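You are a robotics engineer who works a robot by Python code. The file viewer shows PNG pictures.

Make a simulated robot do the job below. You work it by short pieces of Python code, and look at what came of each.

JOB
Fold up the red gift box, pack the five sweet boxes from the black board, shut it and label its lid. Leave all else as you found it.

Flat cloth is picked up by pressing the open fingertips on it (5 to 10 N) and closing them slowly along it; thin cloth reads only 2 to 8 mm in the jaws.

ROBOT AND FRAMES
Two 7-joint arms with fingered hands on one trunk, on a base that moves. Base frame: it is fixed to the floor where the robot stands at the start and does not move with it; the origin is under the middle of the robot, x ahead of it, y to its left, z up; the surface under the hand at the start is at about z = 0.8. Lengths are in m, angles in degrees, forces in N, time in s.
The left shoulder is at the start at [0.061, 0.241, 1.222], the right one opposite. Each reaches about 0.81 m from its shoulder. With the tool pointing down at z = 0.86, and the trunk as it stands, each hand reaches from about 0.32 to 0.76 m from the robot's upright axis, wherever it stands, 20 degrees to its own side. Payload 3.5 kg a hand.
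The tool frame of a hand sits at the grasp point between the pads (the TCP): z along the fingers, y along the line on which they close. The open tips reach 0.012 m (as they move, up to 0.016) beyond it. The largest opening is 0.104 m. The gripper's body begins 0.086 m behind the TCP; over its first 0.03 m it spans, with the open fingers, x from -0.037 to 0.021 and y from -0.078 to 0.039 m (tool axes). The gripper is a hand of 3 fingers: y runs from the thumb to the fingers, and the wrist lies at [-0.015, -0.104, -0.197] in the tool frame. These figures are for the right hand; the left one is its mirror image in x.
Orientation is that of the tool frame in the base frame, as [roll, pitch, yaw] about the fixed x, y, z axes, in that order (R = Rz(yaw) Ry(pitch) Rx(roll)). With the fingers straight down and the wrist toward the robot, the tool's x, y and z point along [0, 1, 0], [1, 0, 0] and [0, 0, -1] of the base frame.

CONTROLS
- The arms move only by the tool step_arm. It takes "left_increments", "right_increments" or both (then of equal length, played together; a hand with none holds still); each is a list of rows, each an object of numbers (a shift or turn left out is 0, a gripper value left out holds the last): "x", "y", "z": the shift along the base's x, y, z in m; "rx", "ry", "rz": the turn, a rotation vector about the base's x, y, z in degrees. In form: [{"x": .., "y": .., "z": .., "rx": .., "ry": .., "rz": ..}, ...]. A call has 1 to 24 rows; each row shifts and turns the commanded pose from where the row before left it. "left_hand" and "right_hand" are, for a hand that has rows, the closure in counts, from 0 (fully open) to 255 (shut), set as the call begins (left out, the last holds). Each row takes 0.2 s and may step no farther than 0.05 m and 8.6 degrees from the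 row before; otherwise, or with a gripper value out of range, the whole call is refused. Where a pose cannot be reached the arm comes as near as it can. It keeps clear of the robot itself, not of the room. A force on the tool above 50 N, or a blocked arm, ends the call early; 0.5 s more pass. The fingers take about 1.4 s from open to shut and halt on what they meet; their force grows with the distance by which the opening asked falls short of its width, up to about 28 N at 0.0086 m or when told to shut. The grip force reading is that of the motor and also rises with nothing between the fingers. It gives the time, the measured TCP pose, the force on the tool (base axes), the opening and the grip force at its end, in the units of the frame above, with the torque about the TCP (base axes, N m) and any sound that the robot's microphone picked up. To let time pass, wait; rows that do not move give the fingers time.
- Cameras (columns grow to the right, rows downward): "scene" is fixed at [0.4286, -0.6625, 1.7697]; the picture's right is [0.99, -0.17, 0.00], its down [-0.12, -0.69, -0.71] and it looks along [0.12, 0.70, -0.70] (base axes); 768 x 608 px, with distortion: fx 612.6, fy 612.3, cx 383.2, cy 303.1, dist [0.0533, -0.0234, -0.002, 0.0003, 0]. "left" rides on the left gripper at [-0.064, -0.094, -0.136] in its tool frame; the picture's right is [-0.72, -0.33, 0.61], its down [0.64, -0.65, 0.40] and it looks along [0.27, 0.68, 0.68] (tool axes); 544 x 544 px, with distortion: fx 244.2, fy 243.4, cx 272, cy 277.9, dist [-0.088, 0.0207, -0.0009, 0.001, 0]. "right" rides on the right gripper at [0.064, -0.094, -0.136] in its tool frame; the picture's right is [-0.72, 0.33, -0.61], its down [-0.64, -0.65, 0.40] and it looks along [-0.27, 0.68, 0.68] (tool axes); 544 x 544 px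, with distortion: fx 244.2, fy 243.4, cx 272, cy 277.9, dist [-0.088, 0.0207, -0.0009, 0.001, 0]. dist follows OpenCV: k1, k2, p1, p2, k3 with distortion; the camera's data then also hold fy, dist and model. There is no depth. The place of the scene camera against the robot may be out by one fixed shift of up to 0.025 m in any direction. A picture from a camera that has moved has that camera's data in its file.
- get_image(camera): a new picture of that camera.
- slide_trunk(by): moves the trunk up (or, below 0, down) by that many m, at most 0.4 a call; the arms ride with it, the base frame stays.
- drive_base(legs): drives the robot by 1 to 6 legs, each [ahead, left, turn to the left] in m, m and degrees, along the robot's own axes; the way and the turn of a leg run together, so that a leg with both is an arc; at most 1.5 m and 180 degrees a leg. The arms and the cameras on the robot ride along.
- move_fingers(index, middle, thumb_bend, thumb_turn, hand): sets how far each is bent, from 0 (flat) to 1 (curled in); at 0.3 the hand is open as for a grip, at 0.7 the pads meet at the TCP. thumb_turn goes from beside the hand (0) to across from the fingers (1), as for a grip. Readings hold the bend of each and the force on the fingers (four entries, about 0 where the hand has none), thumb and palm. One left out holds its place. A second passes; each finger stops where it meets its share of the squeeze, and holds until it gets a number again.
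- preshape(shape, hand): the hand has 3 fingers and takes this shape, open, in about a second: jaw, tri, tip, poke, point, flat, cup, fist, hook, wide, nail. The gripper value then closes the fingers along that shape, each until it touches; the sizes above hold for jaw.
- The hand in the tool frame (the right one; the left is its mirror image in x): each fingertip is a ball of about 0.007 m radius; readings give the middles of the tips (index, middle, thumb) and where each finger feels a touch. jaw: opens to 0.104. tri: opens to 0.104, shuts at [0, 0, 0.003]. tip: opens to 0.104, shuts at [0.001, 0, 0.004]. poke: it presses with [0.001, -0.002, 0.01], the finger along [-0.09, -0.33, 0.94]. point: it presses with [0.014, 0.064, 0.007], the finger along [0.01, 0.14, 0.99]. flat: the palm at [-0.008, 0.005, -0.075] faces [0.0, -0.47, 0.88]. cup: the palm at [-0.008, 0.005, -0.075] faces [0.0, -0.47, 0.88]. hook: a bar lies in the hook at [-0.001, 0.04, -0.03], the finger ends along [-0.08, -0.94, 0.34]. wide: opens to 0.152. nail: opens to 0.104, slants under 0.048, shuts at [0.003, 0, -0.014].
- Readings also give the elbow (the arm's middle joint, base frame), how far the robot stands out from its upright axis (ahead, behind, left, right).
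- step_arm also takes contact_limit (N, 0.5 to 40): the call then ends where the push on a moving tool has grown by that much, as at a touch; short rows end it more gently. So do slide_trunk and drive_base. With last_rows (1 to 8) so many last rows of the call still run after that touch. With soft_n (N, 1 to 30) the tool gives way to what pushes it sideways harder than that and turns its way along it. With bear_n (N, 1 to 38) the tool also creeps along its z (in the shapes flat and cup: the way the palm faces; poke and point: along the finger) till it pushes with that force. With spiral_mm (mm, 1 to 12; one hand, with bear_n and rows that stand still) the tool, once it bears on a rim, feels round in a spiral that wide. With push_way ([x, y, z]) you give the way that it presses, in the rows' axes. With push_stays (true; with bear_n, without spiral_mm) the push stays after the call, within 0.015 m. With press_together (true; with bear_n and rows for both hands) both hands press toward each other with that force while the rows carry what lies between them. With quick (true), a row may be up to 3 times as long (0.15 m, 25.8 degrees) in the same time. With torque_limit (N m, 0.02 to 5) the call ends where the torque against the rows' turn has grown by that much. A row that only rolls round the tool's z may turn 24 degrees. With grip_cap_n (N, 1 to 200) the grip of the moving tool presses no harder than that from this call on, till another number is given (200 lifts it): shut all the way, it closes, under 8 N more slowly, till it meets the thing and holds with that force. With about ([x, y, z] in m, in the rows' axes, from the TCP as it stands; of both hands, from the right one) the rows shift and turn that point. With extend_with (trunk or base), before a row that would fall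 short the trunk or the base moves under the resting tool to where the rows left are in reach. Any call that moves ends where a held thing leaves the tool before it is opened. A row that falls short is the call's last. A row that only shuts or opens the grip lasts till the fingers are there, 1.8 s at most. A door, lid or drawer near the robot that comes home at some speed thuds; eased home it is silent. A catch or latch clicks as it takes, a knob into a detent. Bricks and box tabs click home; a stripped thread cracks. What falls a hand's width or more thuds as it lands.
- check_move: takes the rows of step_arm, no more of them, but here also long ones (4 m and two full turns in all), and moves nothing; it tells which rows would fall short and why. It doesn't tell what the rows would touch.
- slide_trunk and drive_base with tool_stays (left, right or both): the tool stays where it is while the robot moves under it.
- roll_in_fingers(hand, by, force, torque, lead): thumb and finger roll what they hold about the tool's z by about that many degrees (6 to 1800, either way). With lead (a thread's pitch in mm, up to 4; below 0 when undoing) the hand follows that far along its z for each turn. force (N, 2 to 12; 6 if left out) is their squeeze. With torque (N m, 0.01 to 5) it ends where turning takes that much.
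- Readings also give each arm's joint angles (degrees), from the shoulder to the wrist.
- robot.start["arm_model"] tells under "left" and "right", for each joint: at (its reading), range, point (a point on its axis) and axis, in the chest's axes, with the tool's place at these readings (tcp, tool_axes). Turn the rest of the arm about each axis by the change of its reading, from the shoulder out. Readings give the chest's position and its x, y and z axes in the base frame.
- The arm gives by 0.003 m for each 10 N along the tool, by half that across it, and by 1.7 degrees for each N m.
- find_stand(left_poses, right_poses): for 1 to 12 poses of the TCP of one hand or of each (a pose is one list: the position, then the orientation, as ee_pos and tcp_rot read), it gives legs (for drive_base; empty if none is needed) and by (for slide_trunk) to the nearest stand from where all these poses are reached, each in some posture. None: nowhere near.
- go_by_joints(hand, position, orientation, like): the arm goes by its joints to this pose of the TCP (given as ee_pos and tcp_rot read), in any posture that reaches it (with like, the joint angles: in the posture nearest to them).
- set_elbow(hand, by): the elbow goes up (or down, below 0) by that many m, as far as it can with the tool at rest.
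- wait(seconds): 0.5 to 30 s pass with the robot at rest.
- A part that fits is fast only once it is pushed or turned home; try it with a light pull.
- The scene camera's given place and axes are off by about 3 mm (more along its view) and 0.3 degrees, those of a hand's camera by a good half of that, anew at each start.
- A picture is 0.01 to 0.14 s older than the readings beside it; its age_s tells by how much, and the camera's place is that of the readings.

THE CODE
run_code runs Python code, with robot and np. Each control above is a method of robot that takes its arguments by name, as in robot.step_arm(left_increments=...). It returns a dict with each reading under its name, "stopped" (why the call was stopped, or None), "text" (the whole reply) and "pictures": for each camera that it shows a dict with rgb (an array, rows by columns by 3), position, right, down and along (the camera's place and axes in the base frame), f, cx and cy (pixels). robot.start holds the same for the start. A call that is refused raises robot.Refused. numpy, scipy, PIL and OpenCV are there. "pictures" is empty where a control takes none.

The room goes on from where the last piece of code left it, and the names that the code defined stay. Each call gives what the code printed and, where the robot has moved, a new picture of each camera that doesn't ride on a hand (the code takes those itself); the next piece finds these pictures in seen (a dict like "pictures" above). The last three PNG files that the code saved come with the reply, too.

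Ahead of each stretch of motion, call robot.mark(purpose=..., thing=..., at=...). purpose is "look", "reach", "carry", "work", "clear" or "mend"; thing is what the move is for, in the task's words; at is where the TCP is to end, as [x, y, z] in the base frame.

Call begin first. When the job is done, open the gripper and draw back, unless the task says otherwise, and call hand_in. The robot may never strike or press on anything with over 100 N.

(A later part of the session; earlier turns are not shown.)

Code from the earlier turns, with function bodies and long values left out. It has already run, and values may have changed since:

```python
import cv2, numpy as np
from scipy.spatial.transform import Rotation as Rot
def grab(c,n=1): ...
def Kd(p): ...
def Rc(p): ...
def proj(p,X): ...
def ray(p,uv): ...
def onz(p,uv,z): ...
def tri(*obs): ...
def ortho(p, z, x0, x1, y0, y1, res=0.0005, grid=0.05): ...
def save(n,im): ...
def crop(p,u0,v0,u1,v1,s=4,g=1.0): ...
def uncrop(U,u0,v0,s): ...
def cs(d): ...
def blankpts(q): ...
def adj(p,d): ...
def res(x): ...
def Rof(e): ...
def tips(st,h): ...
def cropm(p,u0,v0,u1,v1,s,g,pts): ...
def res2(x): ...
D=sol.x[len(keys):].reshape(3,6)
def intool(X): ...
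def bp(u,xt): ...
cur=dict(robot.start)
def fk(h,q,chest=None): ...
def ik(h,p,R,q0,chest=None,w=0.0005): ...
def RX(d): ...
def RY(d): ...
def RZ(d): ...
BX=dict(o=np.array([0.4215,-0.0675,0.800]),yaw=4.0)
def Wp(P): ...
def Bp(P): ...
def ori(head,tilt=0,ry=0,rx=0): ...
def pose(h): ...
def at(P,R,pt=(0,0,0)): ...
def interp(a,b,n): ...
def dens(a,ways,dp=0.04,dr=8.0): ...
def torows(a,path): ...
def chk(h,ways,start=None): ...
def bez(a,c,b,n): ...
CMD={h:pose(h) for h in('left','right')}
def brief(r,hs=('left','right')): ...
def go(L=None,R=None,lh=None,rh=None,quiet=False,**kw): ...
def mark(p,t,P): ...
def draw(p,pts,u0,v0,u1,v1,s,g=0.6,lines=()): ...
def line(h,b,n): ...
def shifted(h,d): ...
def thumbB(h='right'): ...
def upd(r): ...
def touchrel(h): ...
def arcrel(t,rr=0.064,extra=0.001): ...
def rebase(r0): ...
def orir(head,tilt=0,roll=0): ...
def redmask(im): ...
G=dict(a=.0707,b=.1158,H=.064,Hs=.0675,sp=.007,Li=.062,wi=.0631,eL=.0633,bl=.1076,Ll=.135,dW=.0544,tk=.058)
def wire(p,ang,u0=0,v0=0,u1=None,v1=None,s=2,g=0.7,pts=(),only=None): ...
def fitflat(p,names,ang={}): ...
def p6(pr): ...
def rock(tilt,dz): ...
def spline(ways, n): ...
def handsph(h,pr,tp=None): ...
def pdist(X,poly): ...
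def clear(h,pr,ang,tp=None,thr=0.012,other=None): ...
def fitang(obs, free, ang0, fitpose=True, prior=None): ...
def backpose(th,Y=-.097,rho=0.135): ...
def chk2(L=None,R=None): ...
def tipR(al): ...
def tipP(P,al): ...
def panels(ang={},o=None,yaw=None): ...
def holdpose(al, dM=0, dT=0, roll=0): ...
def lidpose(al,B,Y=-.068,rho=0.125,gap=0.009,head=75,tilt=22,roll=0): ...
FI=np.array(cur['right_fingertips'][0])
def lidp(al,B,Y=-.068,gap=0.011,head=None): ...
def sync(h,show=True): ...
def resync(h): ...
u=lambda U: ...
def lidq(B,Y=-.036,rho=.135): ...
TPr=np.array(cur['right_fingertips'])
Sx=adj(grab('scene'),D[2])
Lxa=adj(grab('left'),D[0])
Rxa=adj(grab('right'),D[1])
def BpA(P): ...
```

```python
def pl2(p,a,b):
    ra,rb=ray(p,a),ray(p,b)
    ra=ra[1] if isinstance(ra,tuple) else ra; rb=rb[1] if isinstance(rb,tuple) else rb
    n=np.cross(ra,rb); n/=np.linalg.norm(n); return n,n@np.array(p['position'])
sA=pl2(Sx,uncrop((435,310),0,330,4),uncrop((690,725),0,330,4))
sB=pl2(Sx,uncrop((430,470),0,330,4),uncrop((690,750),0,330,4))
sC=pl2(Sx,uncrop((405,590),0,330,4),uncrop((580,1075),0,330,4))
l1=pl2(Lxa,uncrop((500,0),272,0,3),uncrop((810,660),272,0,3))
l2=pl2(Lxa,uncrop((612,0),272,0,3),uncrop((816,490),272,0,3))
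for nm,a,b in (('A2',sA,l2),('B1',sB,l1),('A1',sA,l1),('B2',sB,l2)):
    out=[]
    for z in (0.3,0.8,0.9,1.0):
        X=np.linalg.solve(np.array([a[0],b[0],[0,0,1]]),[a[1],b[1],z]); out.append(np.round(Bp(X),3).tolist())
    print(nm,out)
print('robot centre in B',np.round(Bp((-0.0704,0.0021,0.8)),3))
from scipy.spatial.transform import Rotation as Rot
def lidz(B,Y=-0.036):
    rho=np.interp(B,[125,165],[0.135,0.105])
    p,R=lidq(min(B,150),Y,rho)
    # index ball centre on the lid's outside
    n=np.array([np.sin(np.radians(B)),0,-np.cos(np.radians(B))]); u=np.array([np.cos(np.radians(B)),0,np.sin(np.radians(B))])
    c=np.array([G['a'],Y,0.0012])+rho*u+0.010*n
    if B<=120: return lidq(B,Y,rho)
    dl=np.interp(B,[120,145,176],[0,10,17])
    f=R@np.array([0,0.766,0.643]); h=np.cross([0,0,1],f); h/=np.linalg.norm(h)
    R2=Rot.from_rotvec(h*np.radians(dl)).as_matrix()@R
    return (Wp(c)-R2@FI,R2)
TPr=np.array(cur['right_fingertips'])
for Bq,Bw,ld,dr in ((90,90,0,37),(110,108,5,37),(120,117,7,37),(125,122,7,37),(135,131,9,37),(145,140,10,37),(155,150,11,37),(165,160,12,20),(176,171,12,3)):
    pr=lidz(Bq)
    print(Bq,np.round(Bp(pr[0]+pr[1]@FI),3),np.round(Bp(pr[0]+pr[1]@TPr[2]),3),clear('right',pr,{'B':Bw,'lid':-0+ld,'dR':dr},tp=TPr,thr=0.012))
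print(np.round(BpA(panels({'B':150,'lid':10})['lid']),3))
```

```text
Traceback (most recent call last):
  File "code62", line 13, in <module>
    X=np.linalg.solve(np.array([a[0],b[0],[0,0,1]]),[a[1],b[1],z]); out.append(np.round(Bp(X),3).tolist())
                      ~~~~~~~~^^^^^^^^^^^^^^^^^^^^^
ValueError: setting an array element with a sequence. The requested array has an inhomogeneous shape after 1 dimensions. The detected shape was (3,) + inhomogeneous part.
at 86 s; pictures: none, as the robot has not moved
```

```python
print(ray(Sx,(100,400)))
def rdir(p,uv):
    r=ray(p,uv)
    r=r[1] if isinstance(r,tuple) else r
    r=np.array(r,float).reshape(-1)[-3:]; return r/np.linalg.norm(r)
def pl2(p,a,b):
    n=np.cross(rdir(p,a),rdir(p,b)); n/=np.linalg.norm(n); return n,float(n@np.array(p['position']))
sA=pl2(Sx,uncrop((435,310),0,330,4),uncrop((690,725),0,330,4))
sB=pl2(Sx,uncrop((430,470),0,330,4),uncrop((690,750),0,330,4))
l1=pl2(Lxa,uncrop((500,0),272,0,3),uncrop((810,660),272,0,3))
l2=pl2(Lxa,uncrop((612,0),272,0,3),uncrop((816,490),272,0,3))
for nm,a,b in (('A2',sA,l2),('B1',sB,l1),('A1',sA,l1),('B2',sB,l2)):
    out=[]
    for z in (0.3,0.8,0.9,1.0):
        X=np.linalg.solve(np.array([a[0],b[0],[0,0,1]]),[a[1],b[1],z]); out.append(np.round(Bp(X),3).tolist())
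    print(nm,out)
print('robot centre in B',np.round(Bp((-0.0704,0.0021,0.8)),3))
from scipy.spatial.transform import Rotation as Rot
def lidz(B,Y=-0.036):
    rho=np.interp(B,[125,165],[0.135,0.105])
    p,R=lidq(min(B,150),Y,rho)
    n=np.array([np.sin(np.radians(B)),0,-np.cos(np.radians(B))]); u=np.array([np.cos(np.radians(B)),0,np.sin(np.radians(B))])
    c=np.array([G['a'],Y,0.0012])+rho*u+0.010*n
    if B<=120: return lidq(B,Y,rho)
    dl=np.interp(B,[120,145,176],[0,10,17])
    f=R@np.array([0,0.766,0.643]); h=np.cross([0,0,1],f); h/=np.linalg.norm(h)
    R2=Rot.from_rotvec(h*np.radians(dl)).as_matrix()@R
    return (Wp(c)-R2@FI,R2)
TPr=np.array(cur['right_fingertips'])
for Bq,Bw,ld,dr in ((90,90,0,37),(110,108,5,37),(120,117,7,37),(125,122,7,37),(135,131,9,37),(145,140,10,37),(155,150,11,37),(165,160,12,20),(176,171,12,3)):
    pr=lidz(Bq)
    print(Bq,np.round(Bp(pr[0]+pr[1]@FI),3),np.round(Bp(pr[0]+pr[1]@TPr[2]),3),clear('right',pr,{'B':Bw,'lid':ld,'dR':dr},tp=TPr,thr=0.012))
print(np.round(BpA(panels({'B':150,'lid':10})['lid']),3))
```

```text
[[-0.3112828   0.6084472  -0.72999659]]
A2 [[-0.198, 0.177, -0.5], [-0.195, 0.105, -0.0], [-0.194, 0.091, 0.1], [-0.194, 0.076, 0.2]]
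B1 [[-0.191, 0.167, -0.5], [-0.204, 0.054, -0.0], [-0.207, 0.031, 0.1], [-0.209, 0.009, 0.2]]
A1 [[-0.193, 0.162, -0.5], [-0.19, 0.092, -0.0], [-0.19, 0.078, 0.1], [-0.189, 0.063, 0.2]]
B2 [[-0.197, 0.179, -0.5], [-0.211, 0.067, -0.0], [-0.214, 0.045, 0.1], [-0.217, 0.022, 0.2]]
robot centre in B [-0.355  0.104 -0.   ]
90 [ 0.083 -0.036  0.136] [ 0.158 -0.161  0.079] {'idxP-lid': -2, 'idx-lid': -1, 'palm-lid': 11, 'idxP-dR': -2, 'palm-dR': 4}
110 [ 0.036 -0.036  0.131] [ 0.115 -0.163  0.087] {'idxP-lid': 4, 'idx-lid': 4, 'idxP-dR': 4, 'palm-dR': 11}
120 [ 0.013 -0.036  0.122] [ 0.089 -0.167  0.081] {'idxP-lid': 5, 'idx-lid': 4, 'idxP-dR': 6}
125 [ 0.001 -0.036  0.118] [ 0.075 -0.17   0.082] {'idxP-lid': 6, 'idx-lid': 4, 'idxP-dR': 9}
135 [-0.012 -0.036  0.098] [ 0.056 -0.175  0.075] {'idxP-lid': 11, 'idx-lid': 3}
145 [-0.022 -0.036  0.078] [ 0.043 -0.178  0.067] {'idx-lid': 2}
155 [-0.027 -0.036  0.058] [ 0.036 -0.179  0.054] {'idx-lid': 2}
165 [-0.028 -0.036  0.038] [ 0.035 -0.179  0.038] {'idx-lid': 2}
176 [-0.033 -0.036  0.019] [ 0.029 -0.179  0.024] {'idx-base': 10, 'thb-BeR': 7, 'idx-lid': 2, 'mid-lid': 7}
[[ 0.015  0.108  0.033]
 [-0.112  0.108  0.079]
 [-0.112 -0.108  0.079]
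 [ 0.015 -0.108  0.033]]
at 86 s; pictures: none, as the robot has not moved
```

```python
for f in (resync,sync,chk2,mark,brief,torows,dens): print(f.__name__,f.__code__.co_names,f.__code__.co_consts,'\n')
resync('left')
print(np.round(p6(CMD['left']),4),np.round(p6(pose('left')),4))
r=robot.check_move(left_increments=[{'z':0.0}]); print(r['text'])
```

```text
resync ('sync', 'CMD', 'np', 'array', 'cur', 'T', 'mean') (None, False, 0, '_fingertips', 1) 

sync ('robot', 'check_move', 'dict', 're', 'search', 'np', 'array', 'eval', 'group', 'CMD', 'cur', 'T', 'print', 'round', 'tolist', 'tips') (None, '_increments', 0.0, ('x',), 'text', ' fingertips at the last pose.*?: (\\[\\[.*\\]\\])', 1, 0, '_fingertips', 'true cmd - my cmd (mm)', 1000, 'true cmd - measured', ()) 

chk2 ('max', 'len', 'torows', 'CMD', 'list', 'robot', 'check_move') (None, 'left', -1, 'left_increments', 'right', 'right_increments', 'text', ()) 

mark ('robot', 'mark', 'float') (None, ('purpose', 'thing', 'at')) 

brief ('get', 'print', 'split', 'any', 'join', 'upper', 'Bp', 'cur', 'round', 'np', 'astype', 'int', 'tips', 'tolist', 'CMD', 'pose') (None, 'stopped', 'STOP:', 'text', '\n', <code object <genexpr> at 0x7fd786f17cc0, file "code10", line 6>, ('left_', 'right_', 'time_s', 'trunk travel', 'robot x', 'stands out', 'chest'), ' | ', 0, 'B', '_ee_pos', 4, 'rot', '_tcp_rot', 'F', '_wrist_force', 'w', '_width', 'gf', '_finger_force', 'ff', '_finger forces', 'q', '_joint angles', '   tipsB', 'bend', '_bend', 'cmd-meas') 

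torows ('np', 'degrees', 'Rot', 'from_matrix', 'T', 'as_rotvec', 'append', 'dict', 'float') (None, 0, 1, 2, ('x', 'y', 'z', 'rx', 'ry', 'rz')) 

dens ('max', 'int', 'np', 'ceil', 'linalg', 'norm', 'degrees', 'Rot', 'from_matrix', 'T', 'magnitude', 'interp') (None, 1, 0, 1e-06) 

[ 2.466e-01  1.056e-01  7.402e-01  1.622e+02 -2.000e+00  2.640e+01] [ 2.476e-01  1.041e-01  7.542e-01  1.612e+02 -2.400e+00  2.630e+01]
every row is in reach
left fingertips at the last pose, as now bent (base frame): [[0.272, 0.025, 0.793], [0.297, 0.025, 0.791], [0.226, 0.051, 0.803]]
at 86 s; pictures: scene
```

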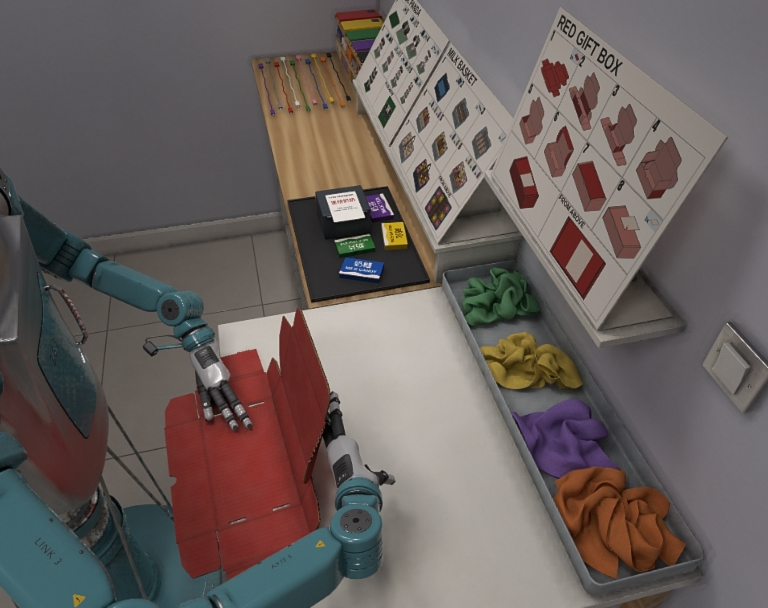

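```python
p0,Rl=CMD['left']
dW=Wp((0.023,0.155,0))-Wp((0,0,0)); up=np.array([0,0,1.])
path=[(p0+up*0.012,Rl),(p0+up*0.024,Rl),(p0+dW*0.15+up*0.031,Rl),(p0+dW*0.42+up*0.034,Rl),(p0+dW*0.7+up*0.033,Rl),(p0+dW*0.92+up*0.027,Rl),(p0+dW+up*0.019,Rl),(p0+dW+up*0.008,Rl),(p0+dW+up*0.002,Rl)]
print(chk2(L=path))
mark('reach','red gift box left side panel',Bp(path[-1][0]))
r=go(L=path)
r=upd(robot.step_arm(left_increments=[{'z':0.0}],bear_n=18,push_stays=True,push_way=[0,0,-1])) or cur
brief(cur,['left']); resync('left')
Sx=adj(grab('scene'),D[2])
save('s.png',wire(Sx,{'B':71,'lid':4,'dR':37},140,290,350,600,3.5))
```

```text
every row is in reach
left fingertips at the last pose, as now bent (base frame): [[0.269, 0.182, 0.795], [0.295, 0.182, 0.793], [0.223, 0.208, 0.805]]
left joints allow a turn about the tool's z of: [220.0, -90.0]
L B [-0.0011  0.3119 -0.0504] rot [162.7, -2.1, 26.2] F [-1.8, 2.6, 8.8] w 0.0 gf 0.0 ff [4.5, 4.8, 0.0, 0.1, 0.0, 0.0] q [ 10  48 -35  96  99 -45 -81]
   tipsB [[0.0105, 0.2255, 0.0079], [0.0354, 0.2209, 0.0064], [-0.0302, 0.2616, 0.01]] bend [0.0, 0.0, 0.32, 0.0] cmd-meas [-0.0007 -0.0035 -0.0079]
left joints allow a turn about the tool's z of: [220.0, -90.0]
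L B [-0.0014  0.3094 -0.0502] rot [161.5, -2.2, 26.2] F [-2.2, 0.7, 15.0] w 0.0 gf 0.0 ff [7.7, 6.9, 0.0, 0.1, 0.1, 0.0] q [ 10  48 -34  95 101 -45 -82]
   tipsB [[0.0096, 0.2241, 0.0064], [0.0344, 0.2196, 0.0063], [-0.0311, 0.2603, 0.011]] bend [0.0, 0.0, 0.32, 0.0] cmd-meas [-0.0008 -0.001  -0.0081]
at 89 s; pictures: scene, s.png
```

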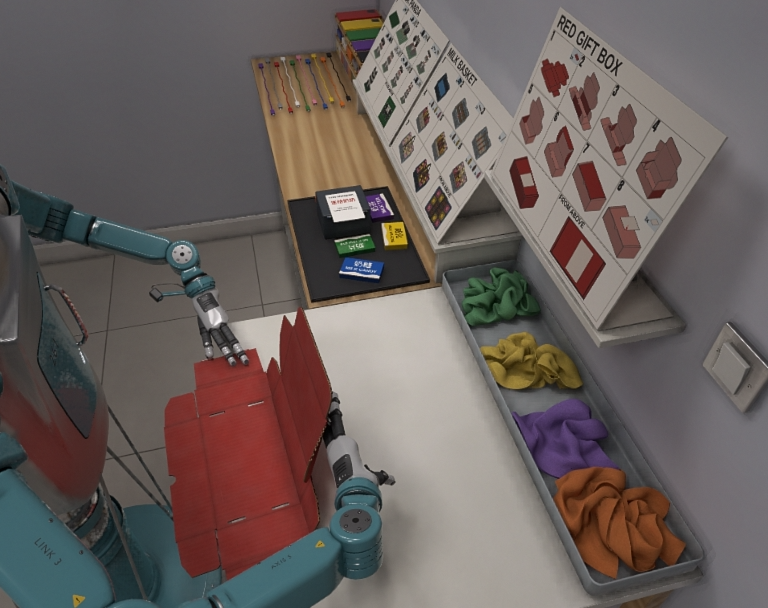

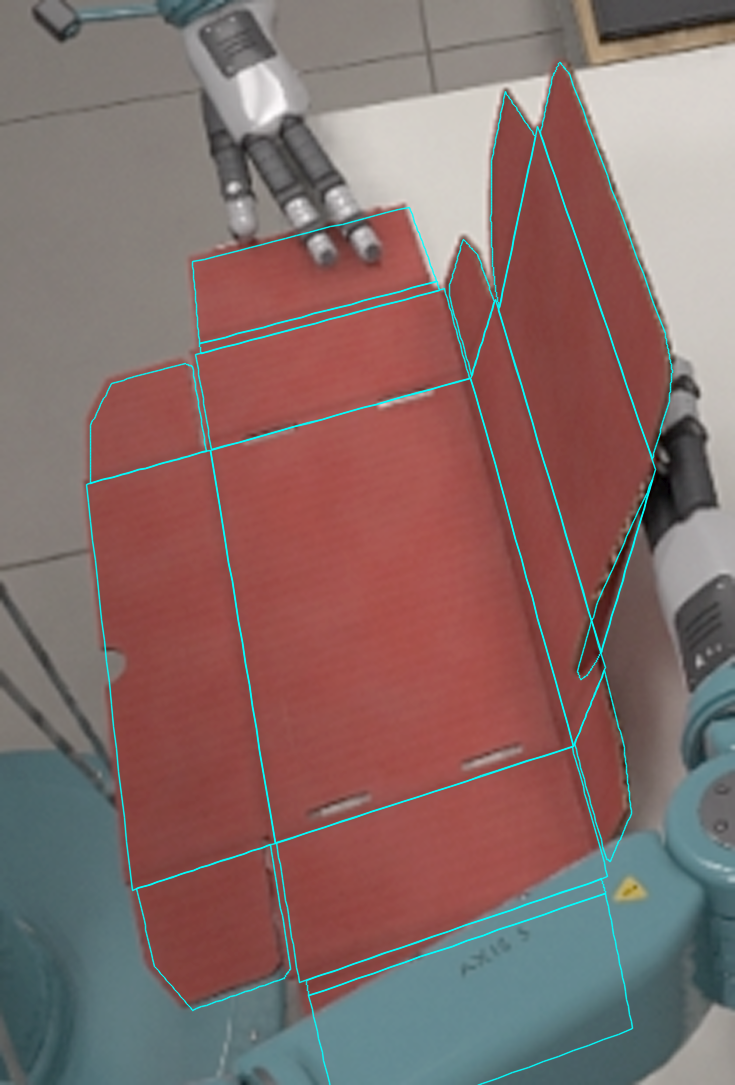

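```python
def lidz(B,Y=-0.036):
    rho=np.interp(B,[85,102,168],[0.138,0.148,0.105])
    p,R=lidq(min(B,150),Y,rho)
    n=np.array([np.sin(np.radians(B)),0,-np.cos(np.radians(B))]); u=np.array([np.cos(np.radians(B)),0,np.sin(np.radians(B))])
    c=np.array([G['a'],Y,0.0012])+rho*u+np.interp(B,[85,120],[0.012,0.010])*n
    dl=np.interp(B,[120,145,176],[0,10,17])
    f=R@np.array([0,0.766,0.643]); h=np.cross([0,0,1],f); h/=np.linalg.norm(h)
    R2=Rot.from_rotvec(h*np.radians(dl)).as_matrix()@R
    return (Wp(c)-R2@FI,R2)
path=dens(CMD['right'],[lidz(B) for B in (82,92,101,109,116,123,129,135)],0.03,8)
full=path+[lidz(B) for B in (142,149,156,163,170,176)]
print(chk2(R=full))
mark('work','red gift box back wall',Bp(path[-1][0]))
r=go(R=path)
brief(cur,['left'])
Sx=adj(grab('scene'),D[2])
save('s.png',wire(Sx,{'B':131,'lid':8,'dR':37},120,290,350,600,3.5))
```

```text
every row is in reach
right fingertips at the last pose, as now bent (base frame): [[0.269, -0.082, 0.82], [0.291, -0.066, 0.826], [0.355, -0.214, 0.826]]
right joints allow a turn about the tool's z of: [120.0, -190.0]
R B [ 0.041  -0.1241  0.0798] rot [174.1, 43.8, -160.5] F [-0.7, -0.4, 0.7] w 0.1412 gf 0.6 ff [0.7, 0.1, 0.1, 0.0, 0.0, 0.0] q [ 19  80 -50 122 -59  16  56]
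   tipsB [[-0.0124, -0.0349, 0.0993], [0.0102, -0.0247, 0.1095], [0.0565, -0.1728, 0.0744]] bend [0.0, 0.0, 0.32, 1.0] cmd-meas [ 0.0006 -0.0004  0.0002]
right joints allow a turn about the tool's z of: [120.0, -190.0]
L B [-0.0004  0.3071 -0.0459] rot [161.0, -2.3, 26.2] F [-0.7, -3.3, 19.7] w 0.0961 gf 0.1 ff [8.0, 10.9, 0.1, 0.1, 0.0, 0.0] q [ 10  48 -34  96 101 -45 -83]
   tipsB [[0.0096, 0.2228, 0.0073], [0.0352, 0.2197, 0.0075], [-0.0303, 0.2585, 0.0155]] bend [0.0, 0.0, 0.32, 0.0] cmd-meas [-0.0019  0.002  -0.0155]
at 92 s; pictures: scene, s.png
```

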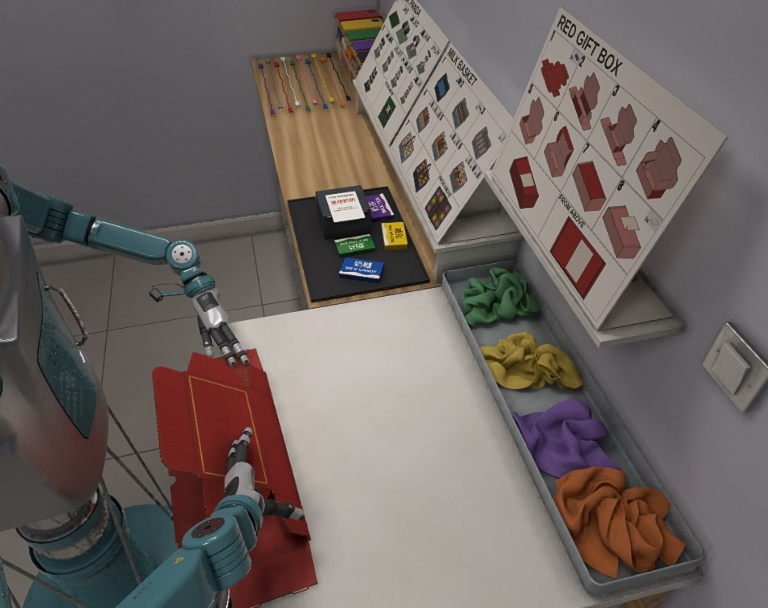

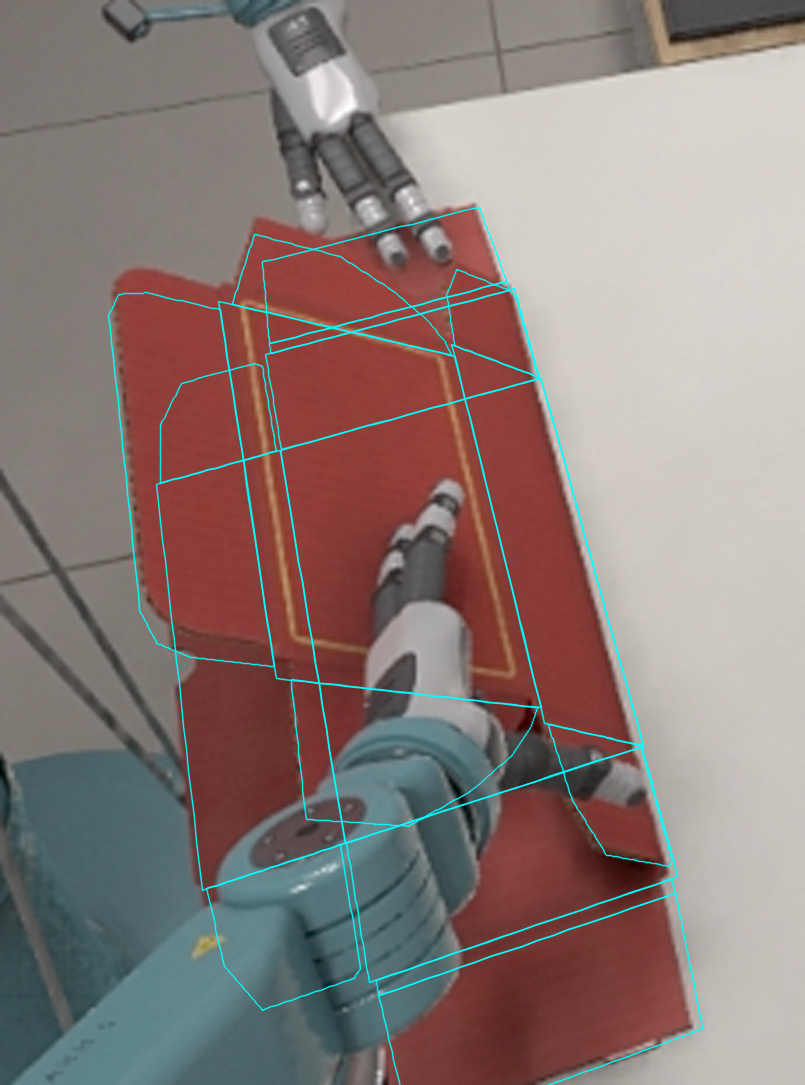

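```python
path=[lidz(B) for B in (142,150,158,165,171,176)]
mark('work','red gift box back wall',Bp(path[-1][0]))
r=go(R=path)
for i in range(2):
    upd(robot.wait(seconds=2.0)); print(cur['time_s'],cur.get('right_mean force'),cur['right_finger forces'],cur['right_finger_force'])
Sx=adj(grab('scene'),D[2]); Lxa=adj(grab('left'),D[0]); Rxa=adj(grab('right'),D[1])
save('s.png',wire(Sx,{'B':172,'lid':5,'dR':5},120,290,350,600,3.5))
save('l.png',crop(Lxa,0,0,544,544,2)); save('r.png',crop(Rxa,0,0,544,544,2))
```

```text
right joints allow a turn about the tool's z of: [100.0, -190.0]
R B [ 0.0141 -0.1261  0.0245] rot [-172.7, 36.8, -153.8] F [-0.7, -5.8, 13.0] w 0.1467 gf 6.9 ff [4.2, 8.7, 0.1, 0.0, 0.0, 0.1] q [  24   76  -61  124 -115   20  108]
   tipsB [[-0.0347, -0.031, 0.0339], [-0.0123, -0.0174, 0.0398], [0.0284, -0.1789, 0.0298]] bend [0.0, 0.0, 0.32, 1.0] cmd-meas [ 0.002  -0.0022 -0.0058]
95.7 [-1.55, -4.18, 11.76] [1.7, 9.7, 0.0, 0.1, 0.0, 0.0] 5.9
97.7 [-1.93, -3.05, 10.94] [3.8, 6.5, 0.0, 0.0, 0.1, 0.0] 5.2
at 98 s; pictures: scene, s.png, l.png, r.png
```

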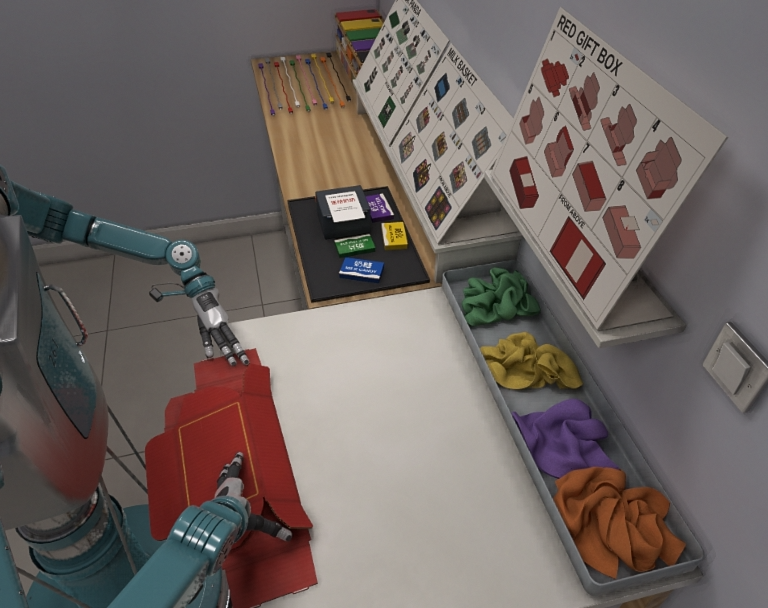

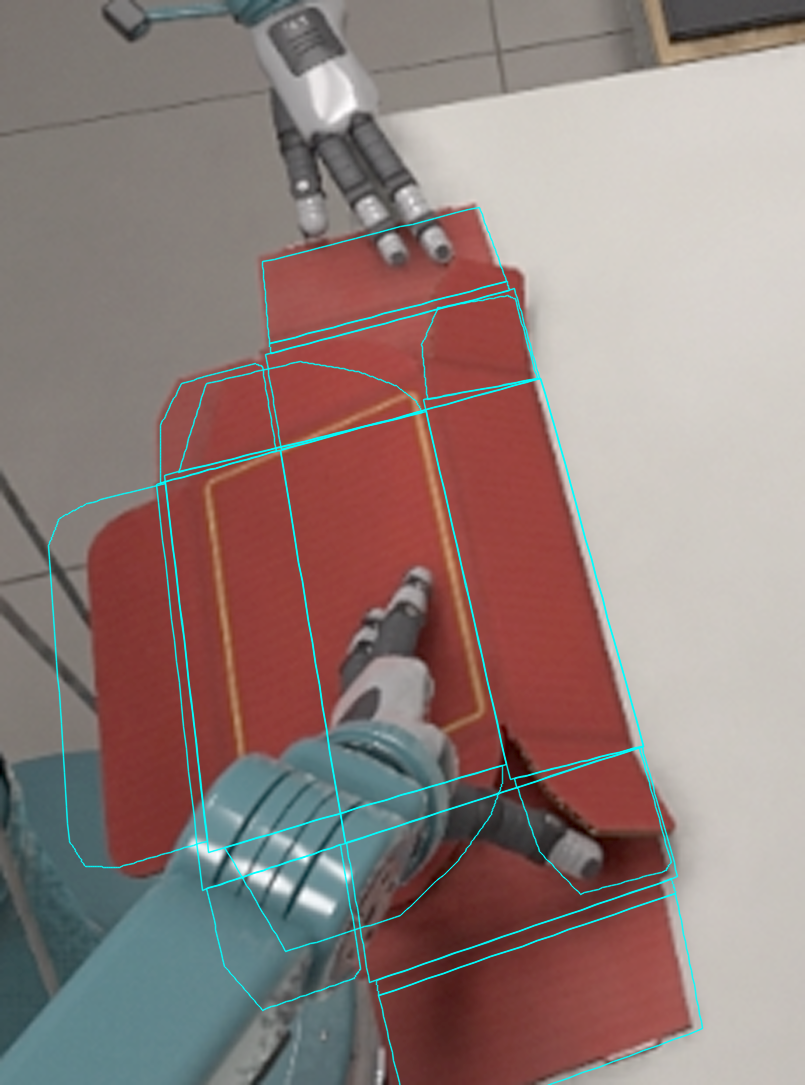

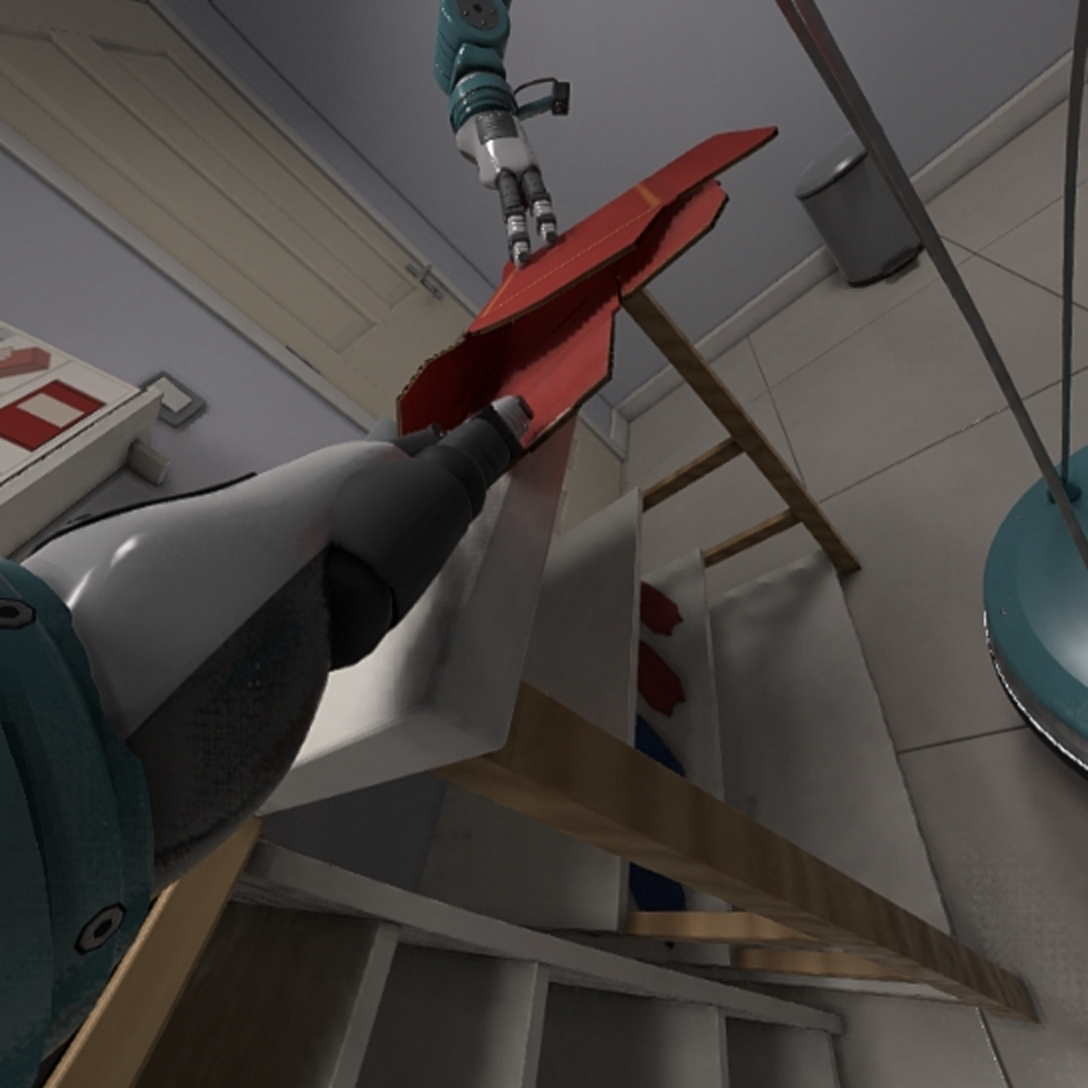

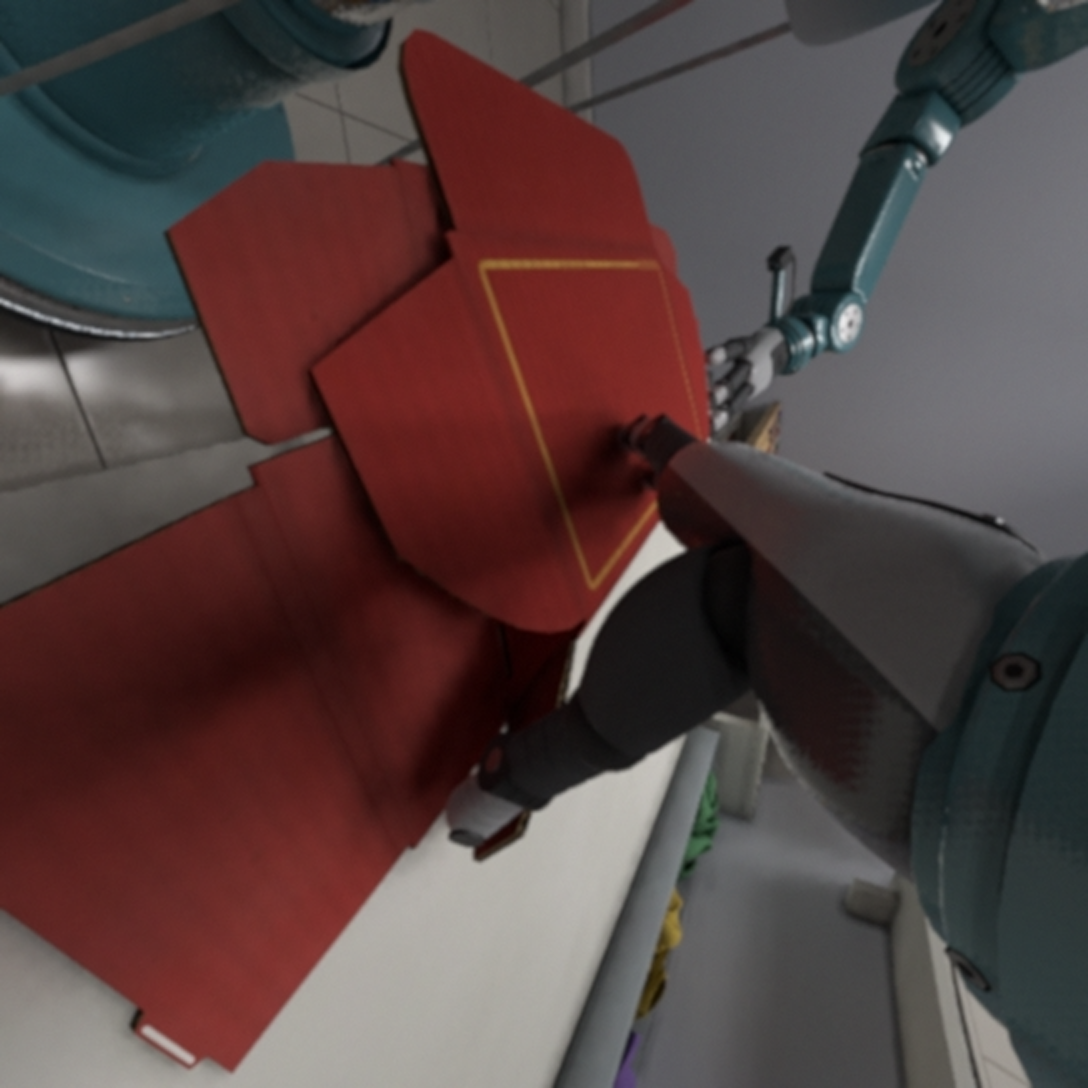

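```python
save('s.png',crop(Sx,215,350,325,560,6,0.7))
save('l.png',crop(Lxa,170,50,410,250,5,0.7))
save('r.png',crop(Rxa,200,280,340,450,6,0.5))
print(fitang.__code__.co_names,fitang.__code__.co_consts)
```

```text
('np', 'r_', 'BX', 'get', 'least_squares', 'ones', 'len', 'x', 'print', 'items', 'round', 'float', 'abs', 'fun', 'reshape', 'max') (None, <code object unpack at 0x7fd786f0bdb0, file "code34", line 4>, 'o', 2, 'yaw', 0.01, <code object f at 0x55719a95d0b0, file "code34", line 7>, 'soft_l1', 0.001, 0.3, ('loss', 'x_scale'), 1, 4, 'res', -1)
at 98 s; pictures: s.png, l.png, r.png
```

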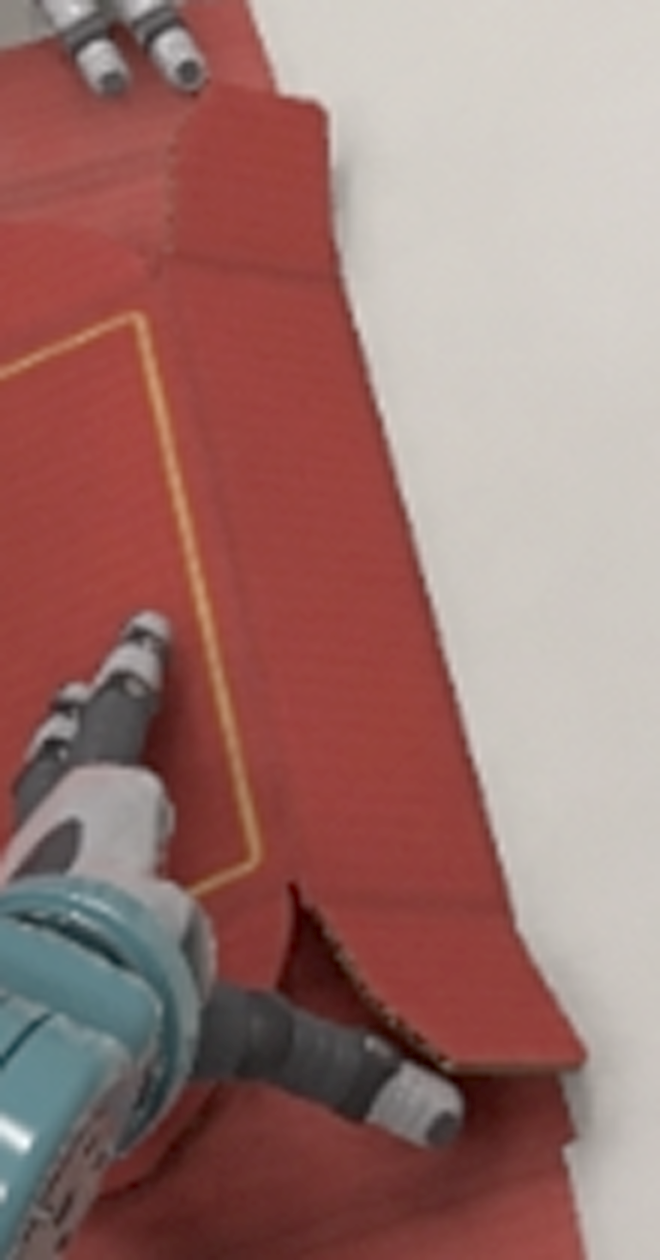

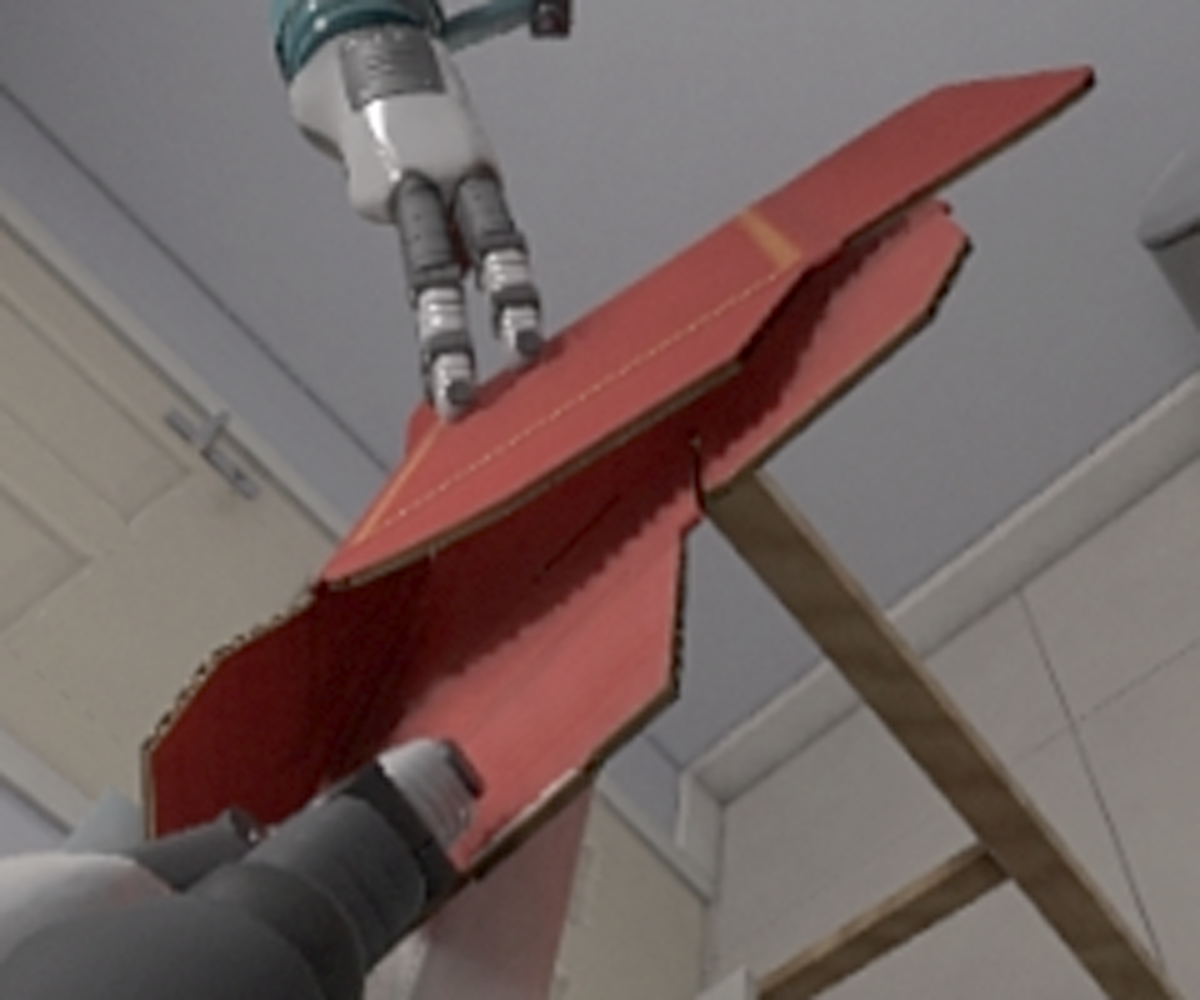

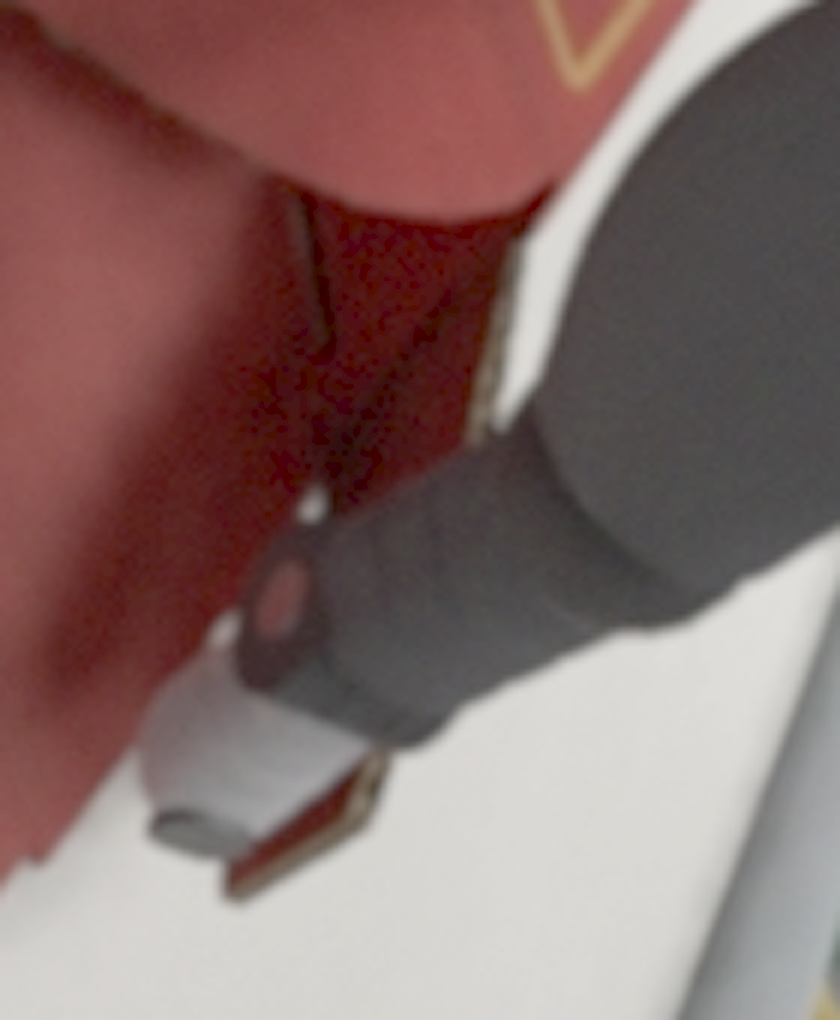

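```python
US=lambda U: uncrop(U,215,350,6); UL=lambda U: uncrop(U,170,50,5)
obs=[(Sx,'B',2,US((298,888))),(Sx,'B',3,US((513,912))),(Sx,'B',1,US((172,258))),(Sx,'B',0,US((338,275))),
(Sx,'BeR',2,US((582,1068))),(Sx,'BeR',3,US((450,1070))),(Sx,'BeL',2,US((318,100))),(Sx,'BeL',3,US((210,85))),
(Lxa,'BeL',3,UL((145,748))),(Lxa,'BeL',4,UL((215,660))),(Lxa,'B',1,UL((322,590))),(Lxa,'lid',1,UL((845,243))),(Lxa,'dL',5,UL((740,368))),
(Rxa,'lid',2,(449/2,231/2)),(Rxa,'dR',5,(312/2,372/2)),(Rxa,'dR',4,(400/2,556/2)),(Rxa,'oR',2,(250/2,467/2)),(Rxa,'oR',1,(413/2,848/2)),(Rxa,'FeR',3,(167/2,233/2)),(Rxa,'iR',1,(236/2,1071/2))]
BX0=dict(o=BX['o'].copy(),yaw=BX['yaw'])
res=fitang(obs,['B','lid','BeL','BeR','dR','dL'],{'B':140,'lid':45,'BeL':-20,'BeR':-20,'dR':25,'dL':0})
print(res,BX)
```

```text
{'B': 146.2, 'lid': 46.5, 'BeL': -20.6, 'BeR': -17.8, 'dR': 12.2, 'dL': 5.0} [ 0.2932 -0.0396  0.8005] 9.66 res [3.9 1.  1.8 1.6 1.4 1.8 0.4 0.2 0.2 0.6 1.3 3.2 1.9 1.2 0.6 1.2 1.  0.8
 6.4 1.2]
({'B': np.float64(146.1663497488883), 'lid': np.float64(46.46216579596486), 'BeL': np.float64(-20.581649277348884), 'BeR': np.float64(-17.8459664779293), 'dR': np.float64(12.211042682354437), 'dL': np.float64(5.012996431125749)}, array([ 0.29317934, -0.0395999 ,  0.8005    ]), np.float64(9.657830464487887)) {'o': array([ 0.29702322, -0.04158374,  0.8005    ]), 'yaw': np.float64(9.535231762270081)}
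at 98 s; pictures: none, as the robot has not moved
```

```python
BX['o']=np.array([0.2940,-0.0396,0.8005]); BX['yaw']=9.4
resync('right')
def lidr(B,Y,rho,gap=0.012):
    p,R=lidz(B)
    n=np.array([np.sin(np.radians(B)),0,-np.cos(np.radians(B))]); u=np.array([np.cos(np.radians(B)),0,np.sin(np.radians(B))])
    c=np.array([G['a'],Y,0.0012])+rho*u+gap*n
    return (Wp(c)-R@FI,R)
ways=[lidr(168,-0.036,0.105),lidr(158,-0.038,0.11),lidr(146,-0.044,0.118),lidr(134,-0.052,0.126),lidr(122,-0.062,0.133),lidr(110,-0.074,0.138),lidr(99,-0.088,0.14),lidr(90,-0.108,0.14),lidr(86,-0.14,0.14),lidr(86,-0.175,0.138),lidr(91,-0.205,0.135)]
path=dens(CMD['right'],ways,0.04,8)
print(len(path),chk2(R=path))
for pr,(Bw,ld,e) in zip(ways,[(145,35,-15),(140,30,-5),(130,28,-5),(118,26,-5),(106,24,-5),(96,22,-5),(86,21,-5),(78,20,-5),(78,20,-5),(78,20,-5),(78,20,-5)]):
    print(np.round(Bp(pr[0]+pr[1]@FI),3),np.round(Bp(pr[0]+pr[1]@TPr[2]),3),clear('right',pr,{'B':Bw,'lid':ld,'dR':28,'BeR':e},tp=TPr,thr=0.008))
```

```text
11 every row is in reach
right fingertips at the last pose, as now bent (base frame): [[0.405, -0.229, 0.943], [0.425, -0.215, 0.956], [0.506, -0.343, 0.885]]
[-0.03  -0.036  0.035] [ 0.033 -0.179  0.037] {'thb-BeR': 2, 'idx-lid': -5, 'mid-lid': -3}
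[-0.027 -0.038  0.054] [ 0.036 -0.181  0.051] {'thb-BeR': 8, 'idx-lid': -5, 'mid-lid': 7}
[-0.02  -0.044  0.077] [ 0.044 -0.186  0.067] {'idx-lid': -1}
[-0.008 -0.052  0.1  ] [ 0.061 -0.19   0.076] {'idxP-lid': 7, 'idx-lid': -2}
[ 0.01  -0.062  0.12 ] [ 0.085 -0.194  0.082] {'idxP-lid': -1, 'idx-lid': -3, 'idxP-dR': 0, 'idx-dR': 0}
[ 0.035 -0.074  0.135] [ 0.114 -0.201  0.091] {'idxP-lid': 2, 'idx-lid': -1, 'idxP-dR': 2, 'idx-dR': -1}
[ 0.061 -0.088  0.141] [ 0.141 -0.214  0.095] {'idx-lid': -1, 'idx-dR': -1}
[ 0.083 -0.108  0.141] [ 0.158 -0.233  0.084] {'idx-lid': 1, 'idx-dR': 1}
[ 0.092 -0.14   0.14 ] [ 0.166 -0.263  0.078] {}
[ 0.092 -0.175  0.138] [ 0.166 -0.298  0.076] {}
[ 0.08  -0.205  0.136] [ 0.156 -0.33   0.081] {}
at 98 s; pictures: scene
```

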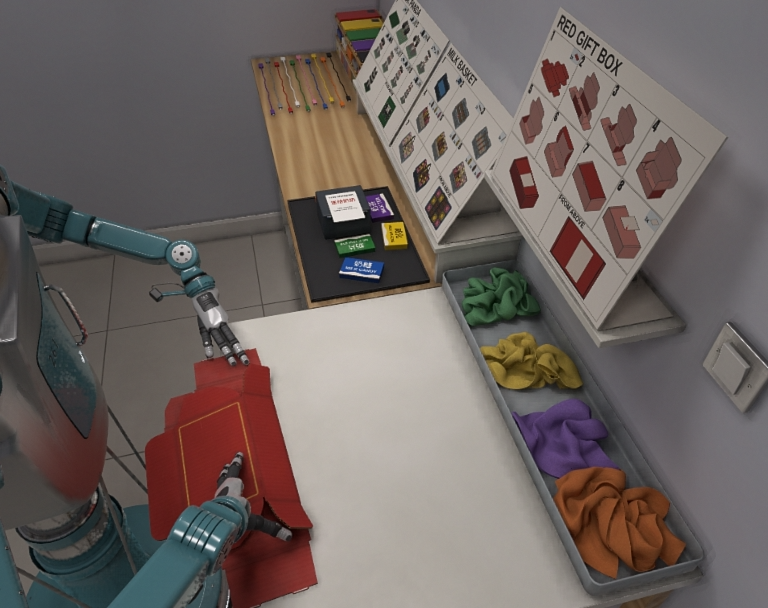

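```python
ways=[lidr(168,-0.039,0.105),lidr(158,-0.046,0.11),lidr(146,-0.052,0.118),lidr(134,-0.058,0.126),lidr(122,-0.066,0.133),lidr(110,-0.076,0.138),lidr(99,-0.089,0.14),lidr(90,-0.108,0.14),lidr(86,-0.14,0.14),lidr(87,-0.175,0.138),lidr(93,-0.205,0.135)]
path=dens(CMD['right'],ways,0.04,8)
mark('clear','red gift box back wall',Bp(path[-1][0]))
r=go(R=path)
Sx=adj(grab('scene'),D[2]); Lxa=adj(grab('left'),D[0]); Rxa=adj(grab('right'),D[1])
A0={'B':76,'lid':18,'dR':28,'BeR':-3,'BeL':-3}
save('s.png',wire(Sx,A0,140,290,350,600,3.5))
save('l.png',wire(Lxa,A0,0,0,544,400,2.2)); save('r.png',wire(Rxa,A0,0,0,544,400,2.2))
```

```text
right joints allow a turn about the tool's z of: [360.0, -170.0]
R B [ 0.1348 -0.2819  0.1012] rot [155.4, 45.3, -169.8] F [0.4, 1.2, -1.1] w 0.1413 gf 0.0 ff [0.1, 0.0, 0.0, 0.0, 0.0, 0.1] q [ 30  69 -41  68 -27  69  25]
   tipsB [[0.0791, -0.2052, 0.1362], [0.0973, -0.194, 0.1523], [0.1572, -0.3327, 0.0888]] bend [0.0, 0.0, 0.32, 1.0] cmd-meas [-0.0004 -0.0021 -0.0013]
at 101 s; pictures: scene, s.png, l.png, r.png
```

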